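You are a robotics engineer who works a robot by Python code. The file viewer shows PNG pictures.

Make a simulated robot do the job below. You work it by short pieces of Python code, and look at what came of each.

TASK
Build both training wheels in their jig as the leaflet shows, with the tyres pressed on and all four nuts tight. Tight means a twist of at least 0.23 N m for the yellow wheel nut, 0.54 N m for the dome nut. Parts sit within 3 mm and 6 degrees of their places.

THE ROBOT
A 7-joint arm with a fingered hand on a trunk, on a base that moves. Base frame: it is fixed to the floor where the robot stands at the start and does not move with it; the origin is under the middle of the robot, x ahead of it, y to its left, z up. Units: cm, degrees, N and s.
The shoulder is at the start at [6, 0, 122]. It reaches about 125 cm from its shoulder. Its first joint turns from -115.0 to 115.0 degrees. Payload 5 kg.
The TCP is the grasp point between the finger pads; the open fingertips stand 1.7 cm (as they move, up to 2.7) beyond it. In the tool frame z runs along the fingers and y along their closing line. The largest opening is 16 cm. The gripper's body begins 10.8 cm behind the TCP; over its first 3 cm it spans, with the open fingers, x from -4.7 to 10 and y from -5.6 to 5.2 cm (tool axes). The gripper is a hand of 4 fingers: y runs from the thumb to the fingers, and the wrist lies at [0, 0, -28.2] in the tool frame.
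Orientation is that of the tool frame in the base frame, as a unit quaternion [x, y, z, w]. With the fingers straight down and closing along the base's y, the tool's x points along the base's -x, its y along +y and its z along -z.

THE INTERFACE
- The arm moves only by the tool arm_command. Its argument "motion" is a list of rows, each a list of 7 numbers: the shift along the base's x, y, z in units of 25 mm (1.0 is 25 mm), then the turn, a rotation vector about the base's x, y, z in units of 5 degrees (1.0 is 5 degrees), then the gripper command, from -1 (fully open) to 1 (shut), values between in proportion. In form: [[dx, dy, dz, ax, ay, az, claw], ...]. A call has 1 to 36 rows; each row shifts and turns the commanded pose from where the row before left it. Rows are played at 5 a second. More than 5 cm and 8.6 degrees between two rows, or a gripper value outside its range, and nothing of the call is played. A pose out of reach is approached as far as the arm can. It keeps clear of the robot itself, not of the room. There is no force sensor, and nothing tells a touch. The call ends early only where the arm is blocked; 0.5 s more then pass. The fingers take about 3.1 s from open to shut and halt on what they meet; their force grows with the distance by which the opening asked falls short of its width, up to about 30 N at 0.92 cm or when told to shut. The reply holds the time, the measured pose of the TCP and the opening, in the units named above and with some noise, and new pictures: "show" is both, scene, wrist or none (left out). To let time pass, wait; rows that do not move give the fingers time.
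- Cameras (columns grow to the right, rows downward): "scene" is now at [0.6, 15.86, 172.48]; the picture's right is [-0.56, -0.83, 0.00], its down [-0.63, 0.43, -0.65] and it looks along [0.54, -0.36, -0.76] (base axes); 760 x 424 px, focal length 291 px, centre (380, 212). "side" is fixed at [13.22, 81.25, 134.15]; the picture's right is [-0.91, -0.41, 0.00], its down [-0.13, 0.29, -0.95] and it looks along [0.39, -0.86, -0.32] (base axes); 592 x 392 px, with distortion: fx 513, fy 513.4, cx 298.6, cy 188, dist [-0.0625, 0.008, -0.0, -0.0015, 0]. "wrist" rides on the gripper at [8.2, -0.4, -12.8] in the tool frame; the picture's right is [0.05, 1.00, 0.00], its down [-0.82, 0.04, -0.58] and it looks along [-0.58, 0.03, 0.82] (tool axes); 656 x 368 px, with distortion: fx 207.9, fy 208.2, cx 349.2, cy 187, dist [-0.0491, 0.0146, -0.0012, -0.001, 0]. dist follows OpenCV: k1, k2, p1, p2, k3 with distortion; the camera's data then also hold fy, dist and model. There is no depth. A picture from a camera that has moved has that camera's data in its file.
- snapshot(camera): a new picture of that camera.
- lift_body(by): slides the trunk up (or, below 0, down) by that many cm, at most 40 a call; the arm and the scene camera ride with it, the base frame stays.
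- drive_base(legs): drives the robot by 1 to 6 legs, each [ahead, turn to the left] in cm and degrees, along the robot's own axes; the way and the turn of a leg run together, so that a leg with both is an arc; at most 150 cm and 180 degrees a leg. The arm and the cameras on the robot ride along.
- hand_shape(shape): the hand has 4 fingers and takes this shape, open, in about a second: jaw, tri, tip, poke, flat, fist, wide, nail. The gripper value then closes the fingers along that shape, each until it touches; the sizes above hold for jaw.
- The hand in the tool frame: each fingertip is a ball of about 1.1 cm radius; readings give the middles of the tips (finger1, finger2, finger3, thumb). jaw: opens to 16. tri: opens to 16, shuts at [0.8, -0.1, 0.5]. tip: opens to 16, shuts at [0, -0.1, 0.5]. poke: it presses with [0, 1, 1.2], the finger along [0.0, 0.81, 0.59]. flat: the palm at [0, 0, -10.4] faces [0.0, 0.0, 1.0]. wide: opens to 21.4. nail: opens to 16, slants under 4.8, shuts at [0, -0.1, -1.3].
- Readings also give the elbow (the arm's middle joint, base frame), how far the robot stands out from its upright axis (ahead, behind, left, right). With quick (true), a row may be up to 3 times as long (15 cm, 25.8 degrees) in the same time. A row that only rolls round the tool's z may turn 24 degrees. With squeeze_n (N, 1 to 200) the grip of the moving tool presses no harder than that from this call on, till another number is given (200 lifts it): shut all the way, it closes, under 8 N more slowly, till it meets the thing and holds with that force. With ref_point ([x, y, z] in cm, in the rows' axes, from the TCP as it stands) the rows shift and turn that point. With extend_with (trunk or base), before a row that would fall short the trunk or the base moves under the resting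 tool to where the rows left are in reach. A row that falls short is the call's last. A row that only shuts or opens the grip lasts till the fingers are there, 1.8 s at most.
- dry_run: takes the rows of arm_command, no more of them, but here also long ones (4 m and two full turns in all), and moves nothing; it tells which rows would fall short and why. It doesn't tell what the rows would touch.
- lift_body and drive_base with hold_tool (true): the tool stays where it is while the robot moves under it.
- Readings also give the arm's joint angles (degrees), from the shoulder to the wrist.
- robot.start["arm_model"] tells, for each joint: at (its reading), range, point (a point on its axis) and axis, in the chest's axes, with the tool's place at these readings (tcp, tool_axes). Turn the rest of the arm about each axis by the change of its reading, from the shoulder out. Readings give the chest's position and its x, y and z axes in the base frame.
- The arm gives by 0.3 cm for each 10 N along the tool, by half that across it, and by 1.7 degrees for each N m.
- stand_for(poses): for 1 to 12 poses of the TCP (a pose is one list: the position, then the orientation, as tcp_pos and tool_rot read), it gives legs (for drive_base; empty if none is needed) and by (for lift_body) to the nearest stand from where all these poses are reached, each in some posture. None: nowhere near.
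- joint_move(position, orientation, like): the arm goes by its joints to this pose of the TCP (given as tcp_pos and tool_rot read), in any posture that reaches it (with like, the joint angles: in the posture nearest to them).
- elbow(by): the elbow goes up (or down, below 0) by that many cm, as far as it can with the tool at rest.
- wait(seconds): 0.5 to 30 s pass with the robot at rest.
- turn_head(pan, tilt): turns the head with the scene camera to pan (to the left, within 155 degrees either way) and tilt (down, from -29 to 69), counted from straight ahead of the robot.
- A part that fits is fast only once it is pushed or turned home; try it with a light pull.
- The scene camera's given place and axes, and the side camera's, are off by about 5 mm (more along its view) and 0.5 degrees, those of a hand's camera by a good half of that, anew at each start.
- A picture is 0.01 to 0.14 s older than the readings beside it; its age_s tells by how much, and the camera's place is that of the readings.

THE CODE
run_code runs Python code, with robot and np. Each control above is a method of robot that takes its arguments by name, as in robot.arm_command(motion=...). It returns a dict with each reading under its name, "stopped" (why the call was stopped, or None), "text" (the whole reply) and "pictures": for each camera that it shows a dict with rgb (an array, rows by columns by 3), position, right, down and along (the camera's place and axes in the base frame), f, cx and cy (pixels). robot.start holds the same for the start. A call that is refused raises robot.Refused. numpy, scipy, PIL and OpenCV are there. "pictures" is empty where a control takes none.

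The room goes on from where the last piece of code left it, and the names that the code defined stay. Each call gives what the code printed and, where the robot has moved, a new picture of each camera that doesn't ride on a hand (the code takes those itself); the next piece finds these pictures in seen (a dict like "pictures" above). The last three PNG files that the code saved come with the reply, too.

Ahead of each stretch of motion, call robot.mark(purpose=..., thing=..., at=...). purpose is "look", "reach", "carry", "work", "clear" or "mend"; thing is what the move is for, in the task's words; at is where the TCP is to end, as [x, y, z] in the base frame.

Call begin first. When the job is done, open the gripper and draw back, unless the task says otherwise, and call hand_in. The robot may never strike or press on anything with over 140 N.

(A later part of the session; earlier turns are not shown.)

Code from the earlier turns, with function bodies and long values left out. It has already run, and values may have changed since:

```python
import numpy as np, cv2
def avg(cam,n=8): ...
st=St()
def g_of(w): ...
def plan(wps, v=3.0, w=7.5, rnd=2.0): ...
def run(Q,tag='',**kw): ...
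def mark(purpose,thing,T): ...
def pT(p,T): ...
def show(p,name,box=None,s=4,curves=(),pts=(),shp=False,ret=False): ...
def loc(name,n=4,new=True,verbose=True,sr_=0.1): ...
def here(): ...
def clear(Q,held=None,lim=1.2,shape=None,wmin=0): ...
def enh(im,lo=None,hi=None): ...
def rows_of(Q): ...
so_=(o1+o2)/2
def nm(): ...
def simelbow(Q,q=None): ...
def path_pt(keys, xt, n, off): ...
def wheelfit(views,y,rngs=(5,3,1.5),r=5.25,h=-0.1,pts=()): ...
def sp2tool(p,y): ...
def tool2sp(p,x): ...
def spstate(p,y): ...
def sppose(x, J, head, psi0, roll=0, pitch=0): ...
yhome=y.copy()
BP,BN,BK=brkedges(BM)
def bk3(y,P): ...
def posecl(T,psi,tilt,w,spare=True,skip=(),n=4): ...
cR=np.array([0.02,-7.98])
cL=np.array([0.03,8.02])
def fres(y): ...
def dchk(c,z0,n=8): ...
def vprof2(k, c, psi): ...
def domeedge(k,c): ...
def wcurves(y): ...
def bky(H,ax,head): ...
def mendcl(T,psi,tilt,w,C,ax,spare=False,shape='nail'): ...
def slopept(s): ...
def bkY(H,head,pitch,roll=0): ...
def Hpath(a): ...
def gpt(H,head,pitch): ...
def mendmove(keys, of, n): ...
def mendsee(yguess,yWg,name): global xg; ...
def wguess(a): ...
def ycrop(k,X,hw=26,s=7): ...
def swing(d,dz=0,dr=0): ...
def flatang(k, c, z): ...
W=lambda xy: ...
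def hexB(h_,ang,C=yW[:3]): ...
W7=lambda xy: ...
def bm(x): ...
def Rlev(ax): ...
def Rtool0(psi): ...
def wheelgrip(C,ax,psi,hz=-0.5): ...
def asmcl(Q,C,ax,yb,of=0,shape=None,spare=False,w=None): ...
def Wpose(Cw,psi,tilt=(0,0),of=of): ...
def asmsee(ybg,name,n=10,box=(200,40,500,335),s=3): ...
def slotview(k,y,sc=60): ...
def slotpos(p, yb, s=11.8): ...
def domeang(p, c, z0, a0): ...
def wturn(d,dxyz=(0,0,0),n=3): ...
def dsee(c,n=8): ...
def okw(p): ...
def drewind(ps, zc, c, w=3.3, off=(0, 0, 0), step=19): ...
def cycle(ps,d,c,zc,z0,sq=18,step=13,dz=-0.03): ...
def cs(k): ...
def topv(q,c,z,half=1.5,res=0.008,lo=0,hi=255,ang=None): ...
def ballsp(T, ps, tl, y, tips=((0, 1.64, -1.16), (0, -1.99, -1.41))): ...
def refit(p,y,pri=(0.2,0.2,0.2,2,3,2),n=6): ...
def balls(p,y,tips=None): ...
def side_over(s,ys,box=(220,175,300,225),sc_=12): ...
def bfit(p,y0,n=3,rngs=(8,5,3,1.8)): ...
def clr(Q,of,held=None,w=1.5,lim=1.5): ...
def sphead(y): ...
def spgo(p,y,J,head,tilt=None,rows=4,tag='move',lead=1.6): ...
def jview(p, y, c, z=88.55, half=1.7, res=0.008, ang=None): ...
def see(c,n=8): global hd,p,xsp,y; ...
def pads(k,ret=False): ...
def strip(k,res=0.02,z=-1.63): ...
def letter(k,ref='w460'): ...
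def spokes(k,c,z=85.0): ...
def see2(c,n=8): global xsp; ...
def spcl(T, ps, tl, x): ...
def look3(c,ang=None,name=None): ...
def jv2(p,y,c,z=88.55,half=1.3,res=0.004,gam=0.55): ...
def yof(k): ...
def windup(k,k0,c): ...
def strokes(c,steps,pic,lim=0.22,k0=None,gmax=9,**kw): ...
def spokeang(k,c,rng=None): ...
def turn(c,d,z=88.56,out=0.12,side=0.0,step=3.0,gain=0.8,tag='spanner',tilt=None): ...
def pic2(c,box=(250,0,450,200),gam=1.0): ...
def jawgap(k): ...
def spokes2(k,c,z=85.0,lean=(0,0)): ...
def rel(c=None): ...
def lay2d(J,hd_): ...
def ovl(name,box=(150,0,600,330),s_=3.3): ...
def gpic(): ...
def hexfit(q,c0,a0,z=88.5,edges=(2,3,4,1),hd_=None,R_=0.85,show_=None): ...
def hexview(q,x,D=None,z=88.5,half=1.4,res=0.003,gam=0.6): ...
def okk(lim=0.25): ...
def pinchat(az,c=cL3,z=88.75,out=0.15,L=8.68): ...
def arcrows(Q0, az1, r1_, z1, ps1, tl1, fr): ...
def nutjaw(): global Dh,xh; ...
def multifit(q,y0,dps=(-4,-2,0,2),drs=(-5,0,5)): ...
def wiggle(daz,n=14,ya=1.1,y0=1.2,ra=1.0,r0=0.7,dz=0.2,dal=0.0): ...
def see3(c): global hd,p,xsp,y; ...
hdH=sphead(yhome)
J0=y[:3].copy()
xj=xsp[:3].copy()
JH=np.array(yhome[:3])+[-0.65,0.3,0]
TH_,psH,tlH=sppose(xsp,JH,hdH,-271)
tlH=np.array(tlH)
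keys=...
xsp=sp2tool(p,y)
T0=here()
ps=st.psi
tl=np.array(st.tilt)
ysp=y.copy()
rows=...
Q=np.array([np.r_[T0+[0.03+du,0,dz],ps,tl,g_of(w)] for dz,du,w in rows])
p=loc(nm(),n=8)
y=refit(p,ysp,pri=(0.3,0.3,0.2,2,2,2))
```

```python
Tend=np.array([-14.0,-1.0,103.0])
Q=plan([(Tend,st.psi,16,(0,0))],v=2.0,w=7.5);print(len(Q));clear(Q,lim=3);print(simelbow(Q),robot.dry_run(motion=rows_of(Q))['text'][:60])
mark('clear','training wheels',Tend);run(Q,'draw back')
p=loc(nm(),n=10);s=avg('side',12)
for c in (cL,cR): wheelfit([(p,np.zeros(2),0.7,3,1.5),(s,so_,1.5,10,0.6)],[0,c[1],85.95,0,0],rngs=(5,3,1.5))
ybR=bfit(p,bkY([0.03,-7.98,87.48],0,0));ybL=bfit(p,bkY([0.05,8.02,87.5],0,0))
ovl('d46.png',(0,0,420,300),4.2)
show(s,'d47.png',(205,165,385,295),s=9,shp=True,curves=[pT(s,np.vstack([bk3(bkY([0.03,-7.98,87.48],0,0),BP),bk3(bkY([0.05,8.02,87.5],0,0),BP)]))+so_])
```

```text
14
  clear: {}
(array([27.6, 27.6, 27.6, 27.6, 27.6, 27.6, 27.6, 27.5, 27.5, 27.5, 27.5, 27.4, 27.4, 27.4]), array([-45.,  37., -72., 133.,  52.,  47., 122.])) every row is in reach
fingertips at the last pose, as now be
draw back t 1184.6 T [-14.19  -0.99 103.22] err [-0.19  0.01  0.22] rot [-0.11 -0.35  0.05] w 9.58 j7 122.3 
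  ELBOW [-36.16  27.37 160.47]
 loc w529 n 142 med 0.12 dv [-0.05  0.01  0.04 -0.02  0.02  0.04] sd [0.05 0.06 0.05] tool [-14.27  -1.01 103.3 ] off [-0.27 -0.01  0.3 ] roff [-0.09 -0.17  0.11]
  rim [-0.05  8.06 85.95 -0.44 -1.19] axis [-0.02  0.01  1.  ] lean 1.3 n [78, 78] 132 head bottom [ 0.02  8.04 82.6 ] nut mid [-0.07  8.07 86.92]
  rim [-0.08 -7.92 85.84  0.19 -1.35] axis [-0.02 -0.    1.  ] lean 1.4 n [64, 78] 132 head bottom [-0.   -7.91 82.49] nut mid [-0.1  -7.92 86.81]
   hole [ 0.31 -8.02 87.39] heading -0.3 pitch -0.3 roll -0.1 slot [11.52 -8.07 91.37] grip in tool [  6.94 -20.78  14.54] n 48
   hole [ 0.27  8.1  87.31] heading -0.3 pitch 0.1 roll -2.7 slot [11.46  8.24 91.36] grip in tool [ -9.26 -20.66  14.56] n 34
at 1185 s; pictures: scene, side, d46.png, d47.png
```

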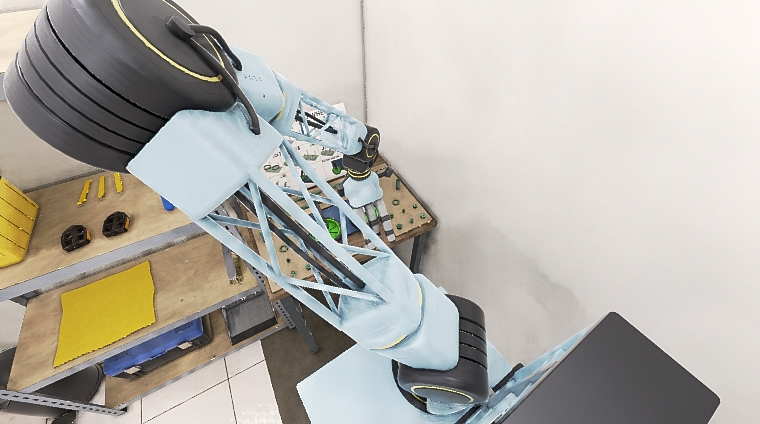

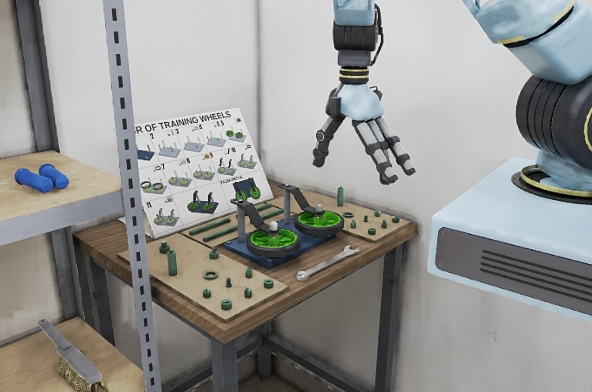

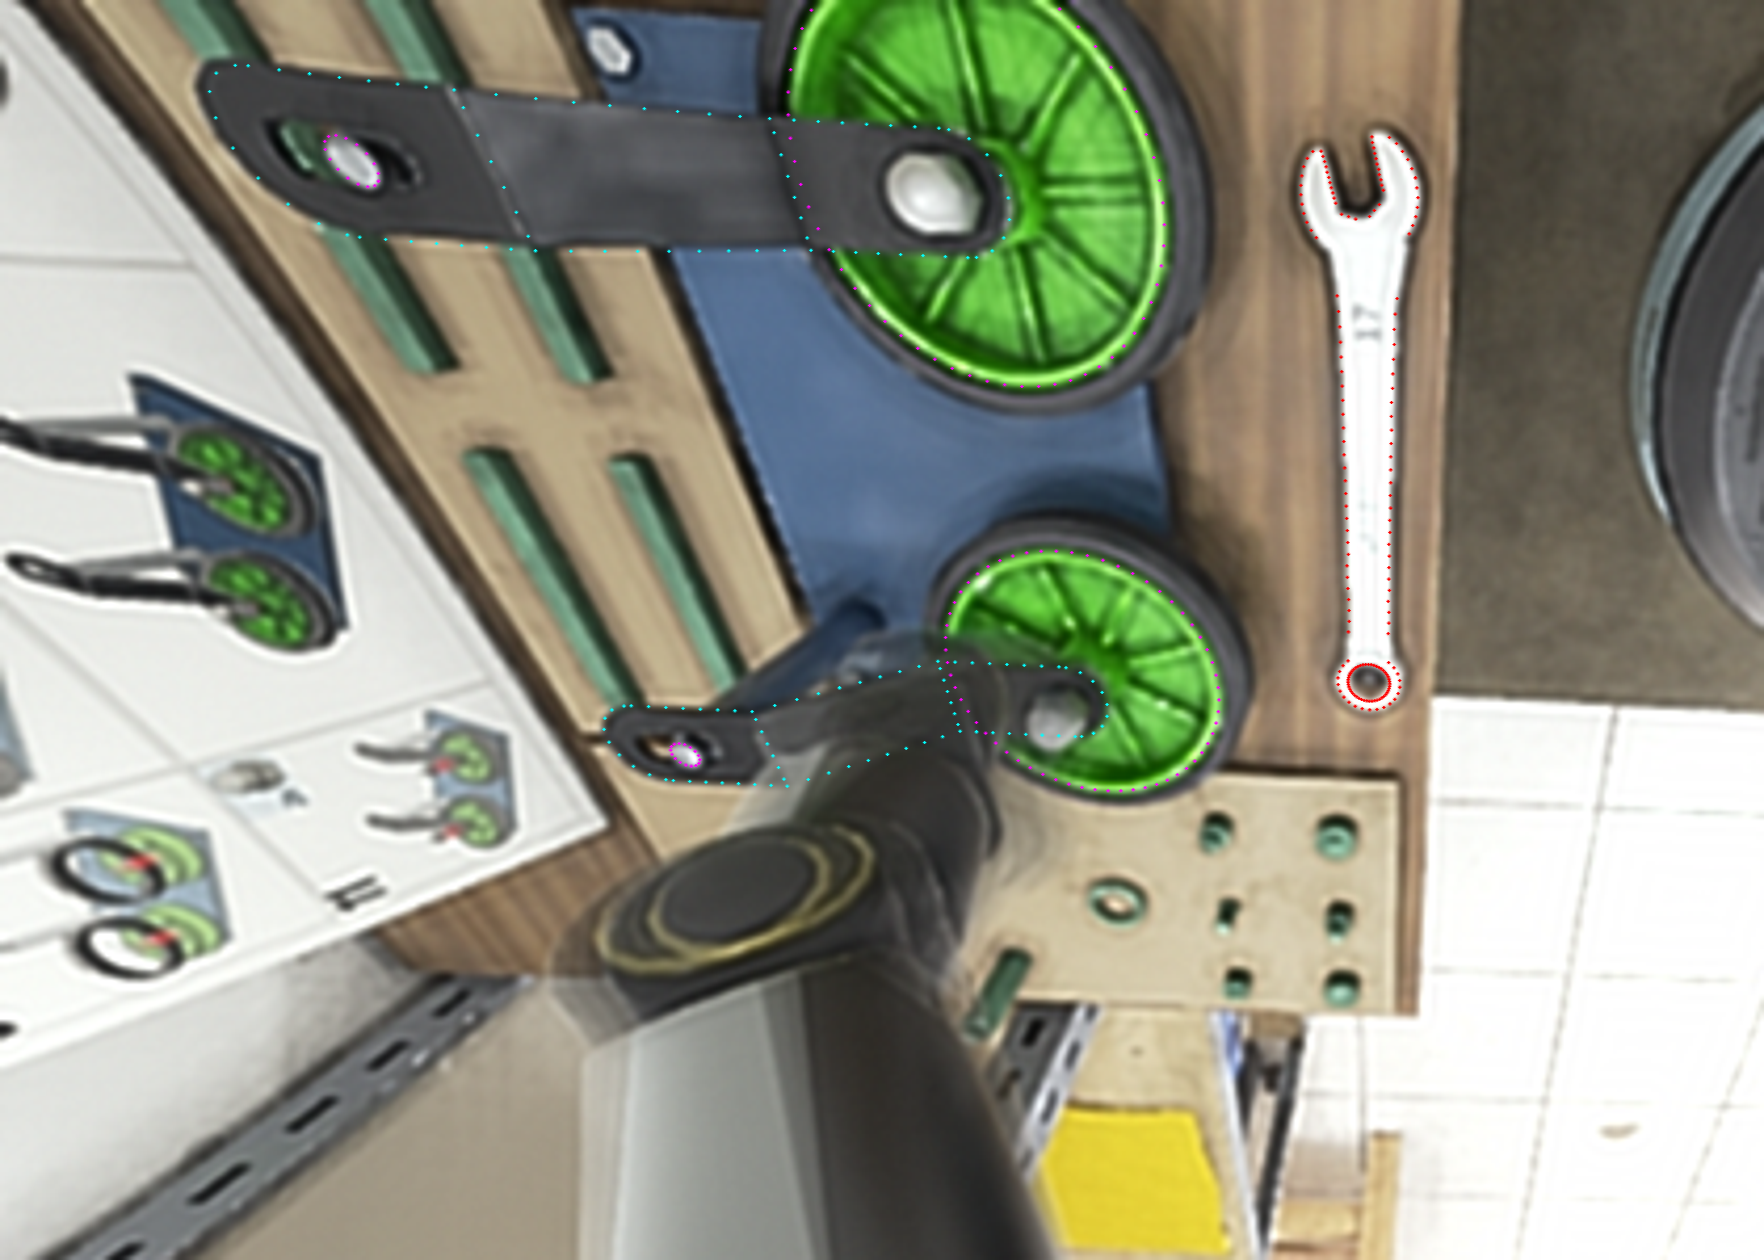

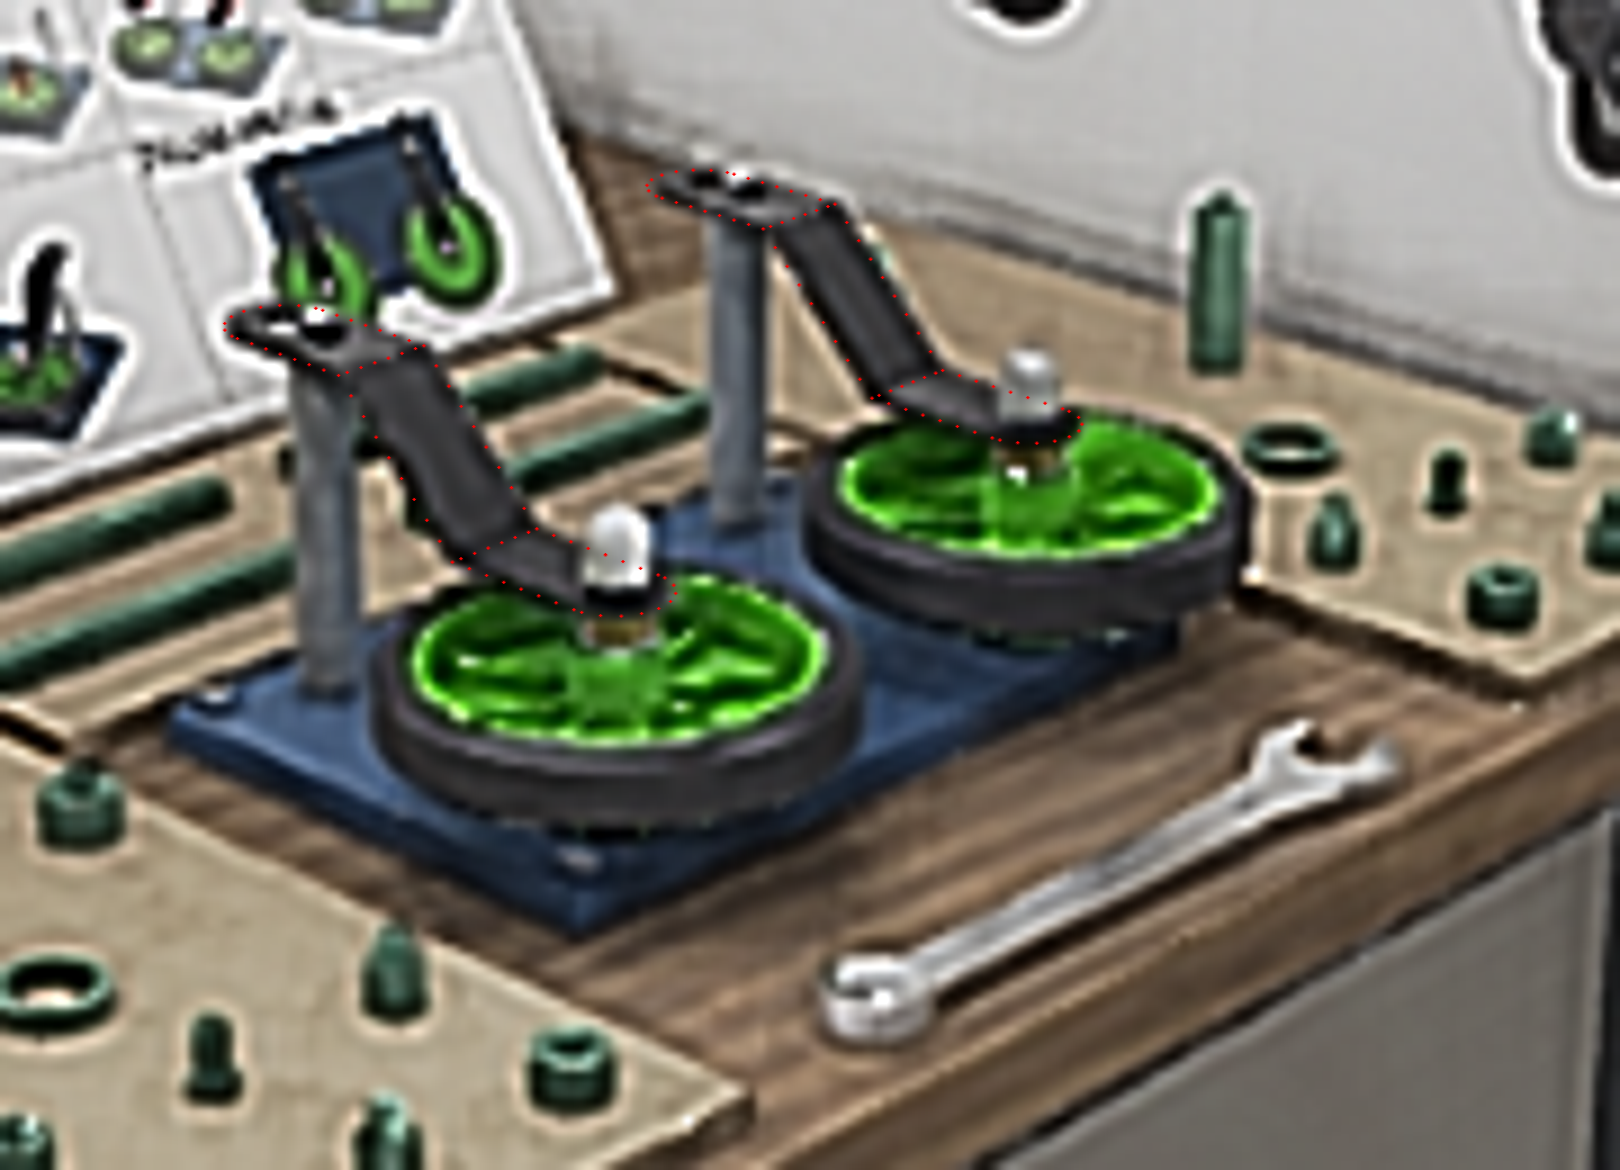

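```python
p=loc(nm(),n=10);s=avg('side',12);print(st.last['width'],p['read'].get('width'))
for c in (cL,cR): wheelfit([(p,np.zeros(2),0.7,3,1.5),(s,so_,1.5,10,0.6)],[0,c[1],85.95,0,0],rngs=(5,3,1.5))
show(dict(p,rgb=enh(p['rgb'],0,235)),'d48.png',(0,0,420,300),s=4.2,shp=True)
show(s,'d49.png',(125,95,425,325),s=6,shp=True)
```

```text
loc w530 n 138 med 0.13 dv [-0.05  0.01  0.04 -0.02  0.02  0.04] sd [0.05 0.06 0.05] tool [-14.27  -1.01 103.3 ] off [-0.27 -0.01  0.3 ] roff [-0.09 -0.17  0.11]
9.58 9.58
  rim [-0.05  8.07 85.95 -0.45 -1.14] axis [-0.02  0.01  1.  ] lean 1.2 n [77, 78] 131 head bottom [ 0.01  8.05 82.6 ] nut mid [-0.07  8.08 86.92]
  rim [-0.08 -7.92 85.84  0.19 -1.37] axis [-0.02 -0.    1.  ] lean 1.4 n [64, 78] 130 head bottom [-0.   -7.91 82.49] nut mid [-0.1  -7.92 86.81]
at 1185 s; pictures: d48.png, d49.png
```

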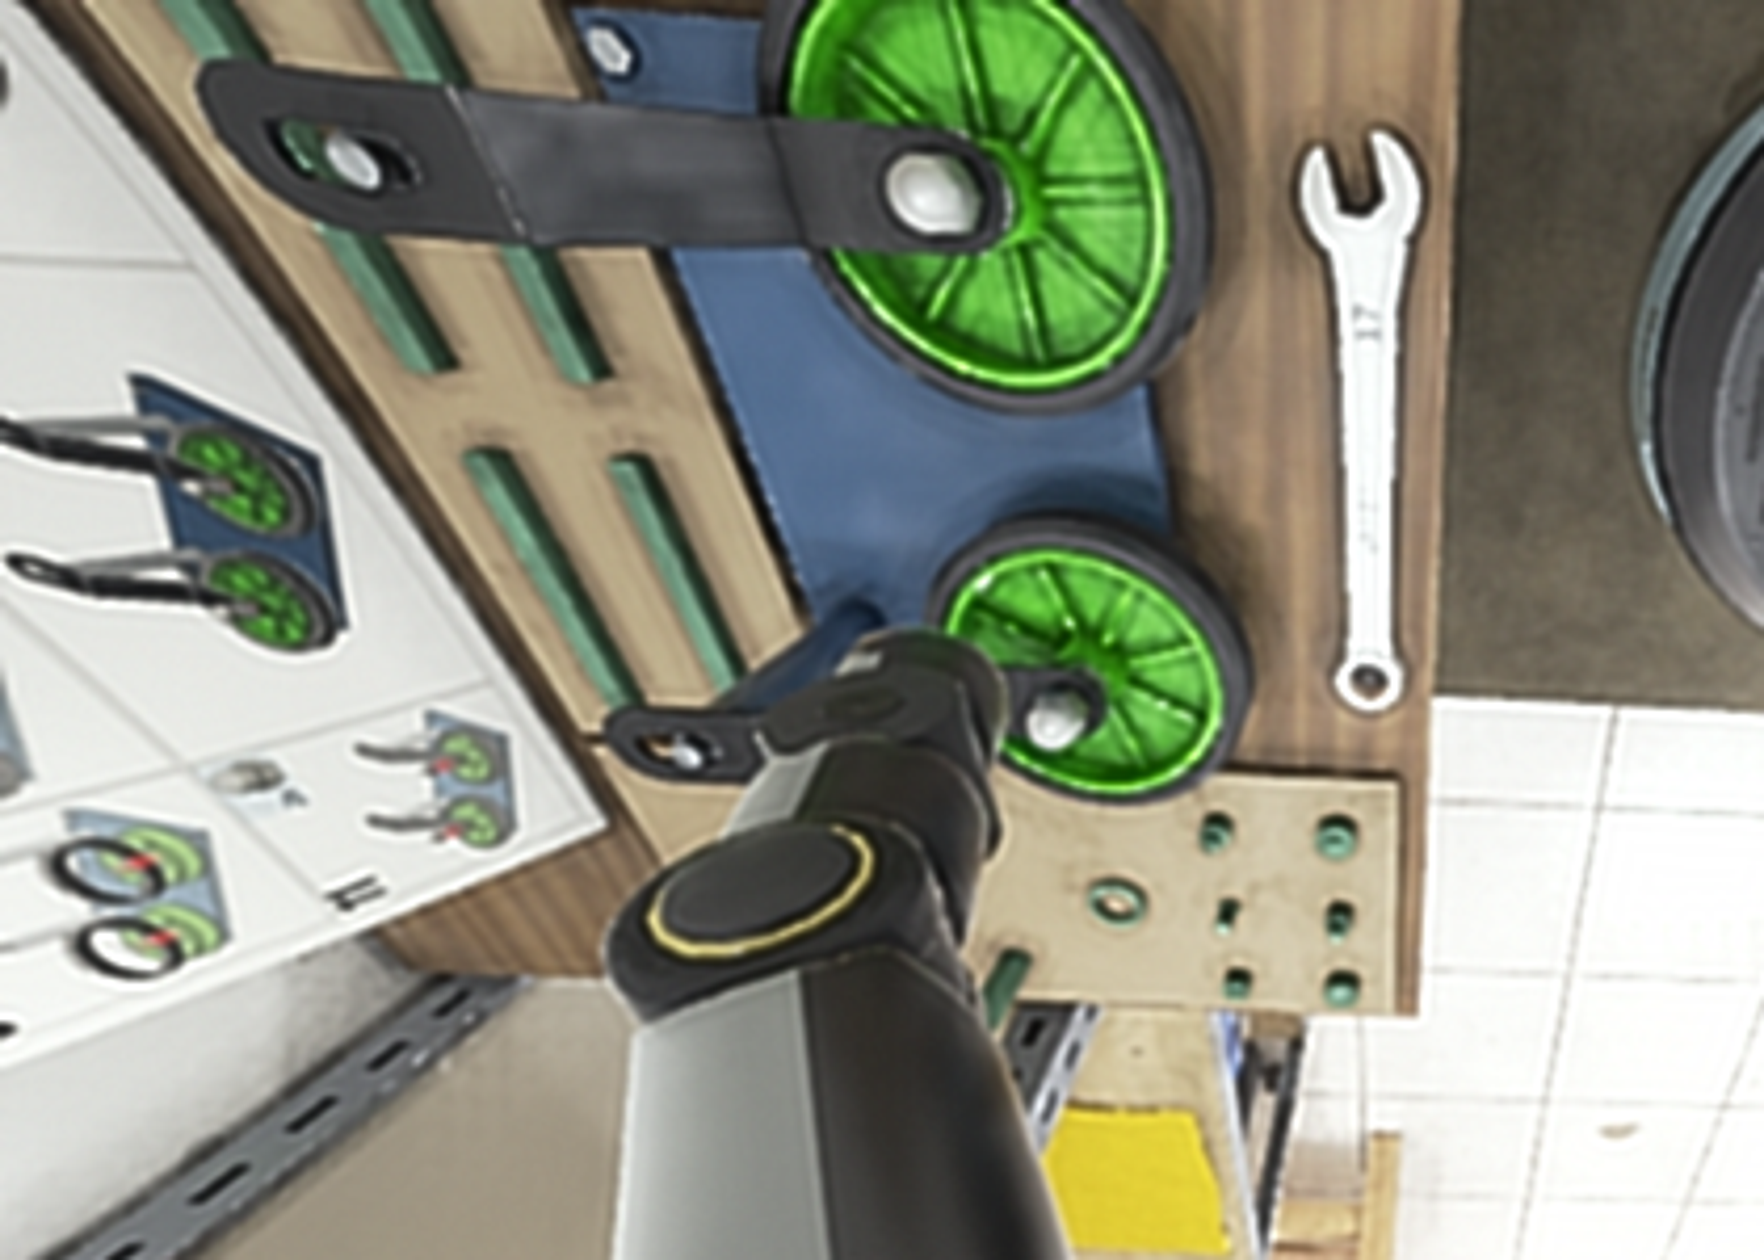

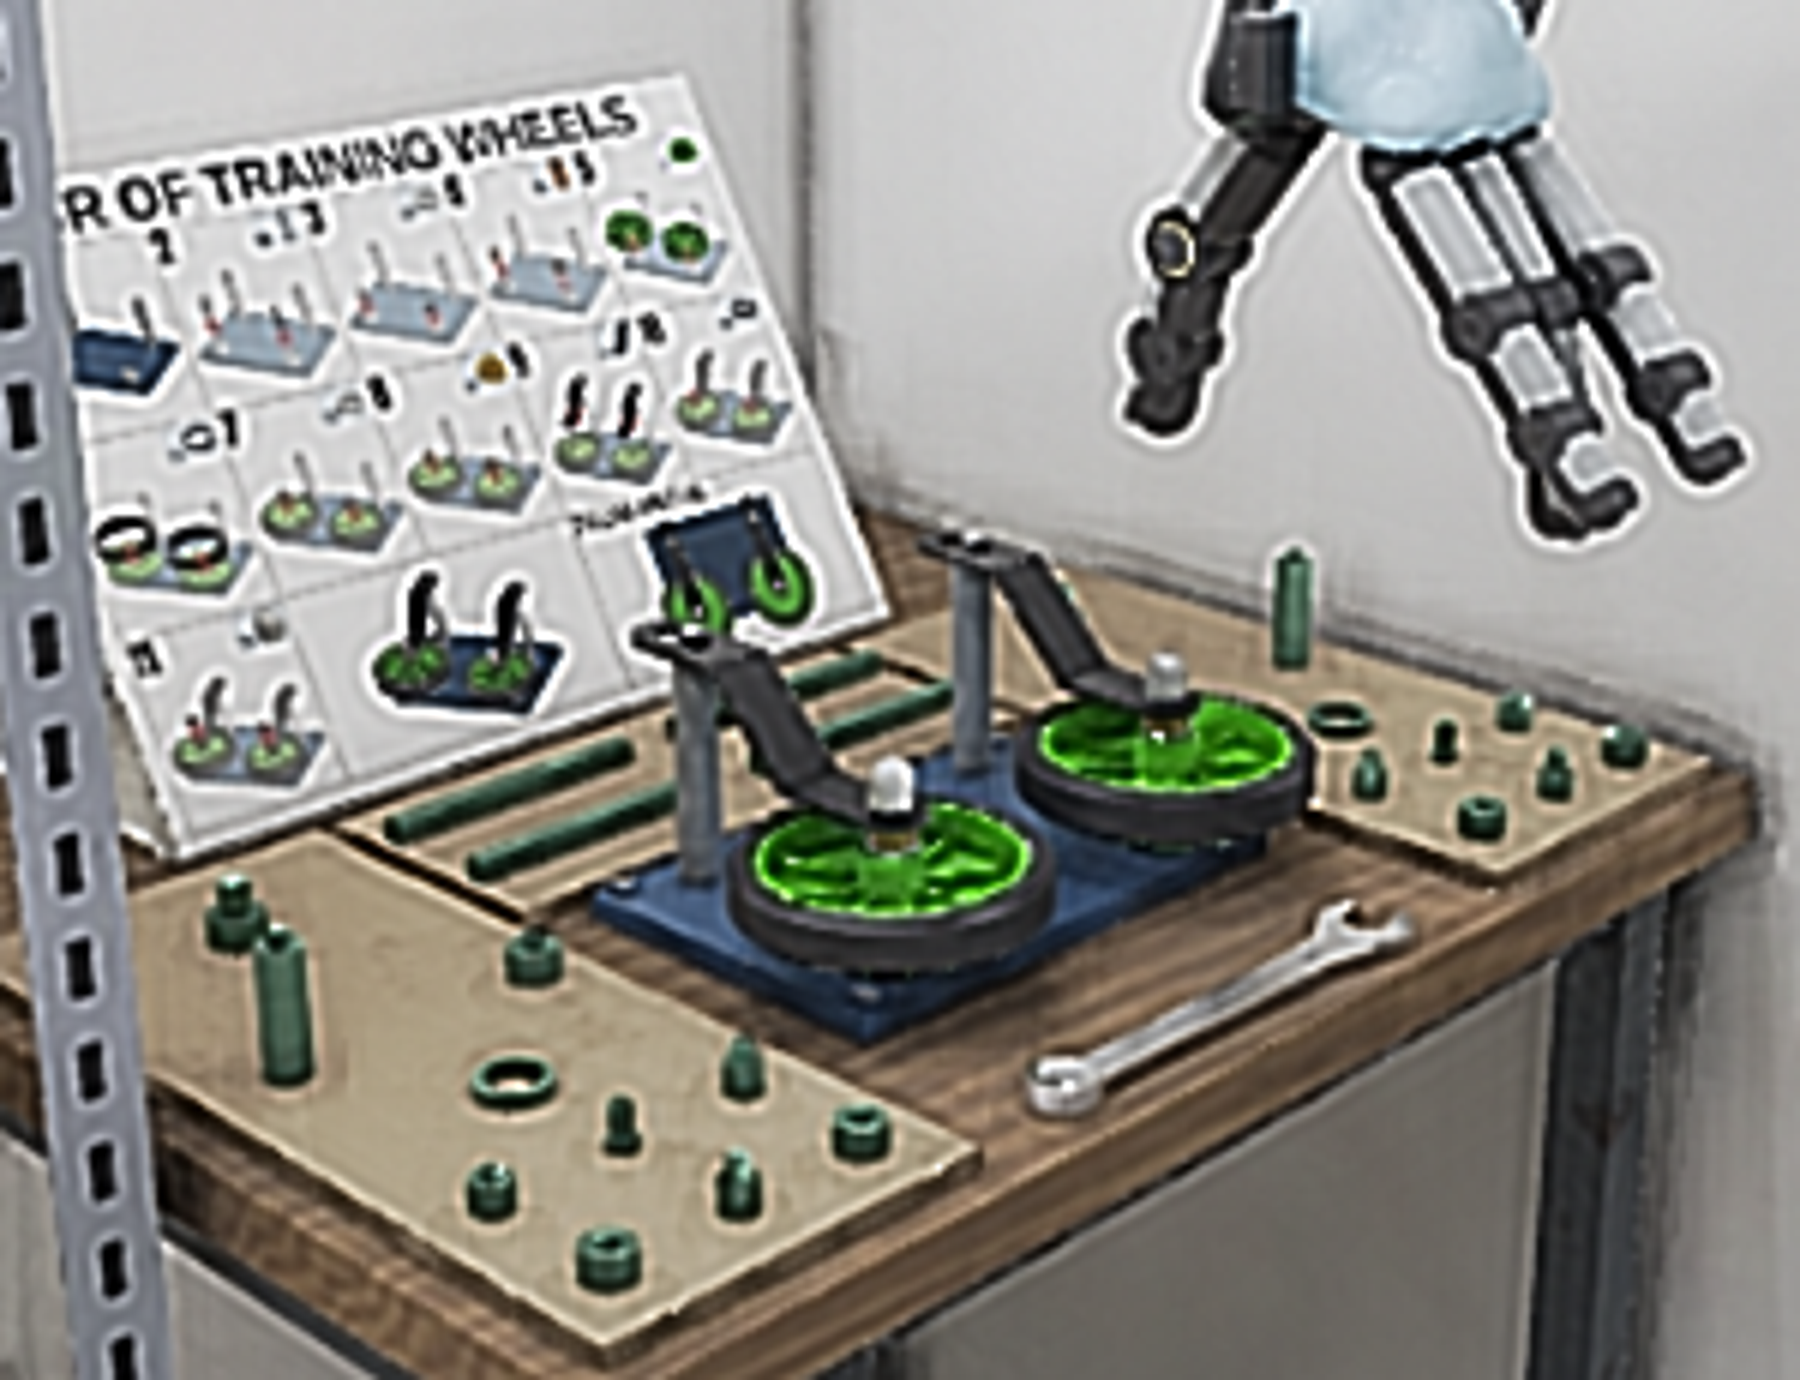

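Request:
hand_in()

```text
Handed in.
```

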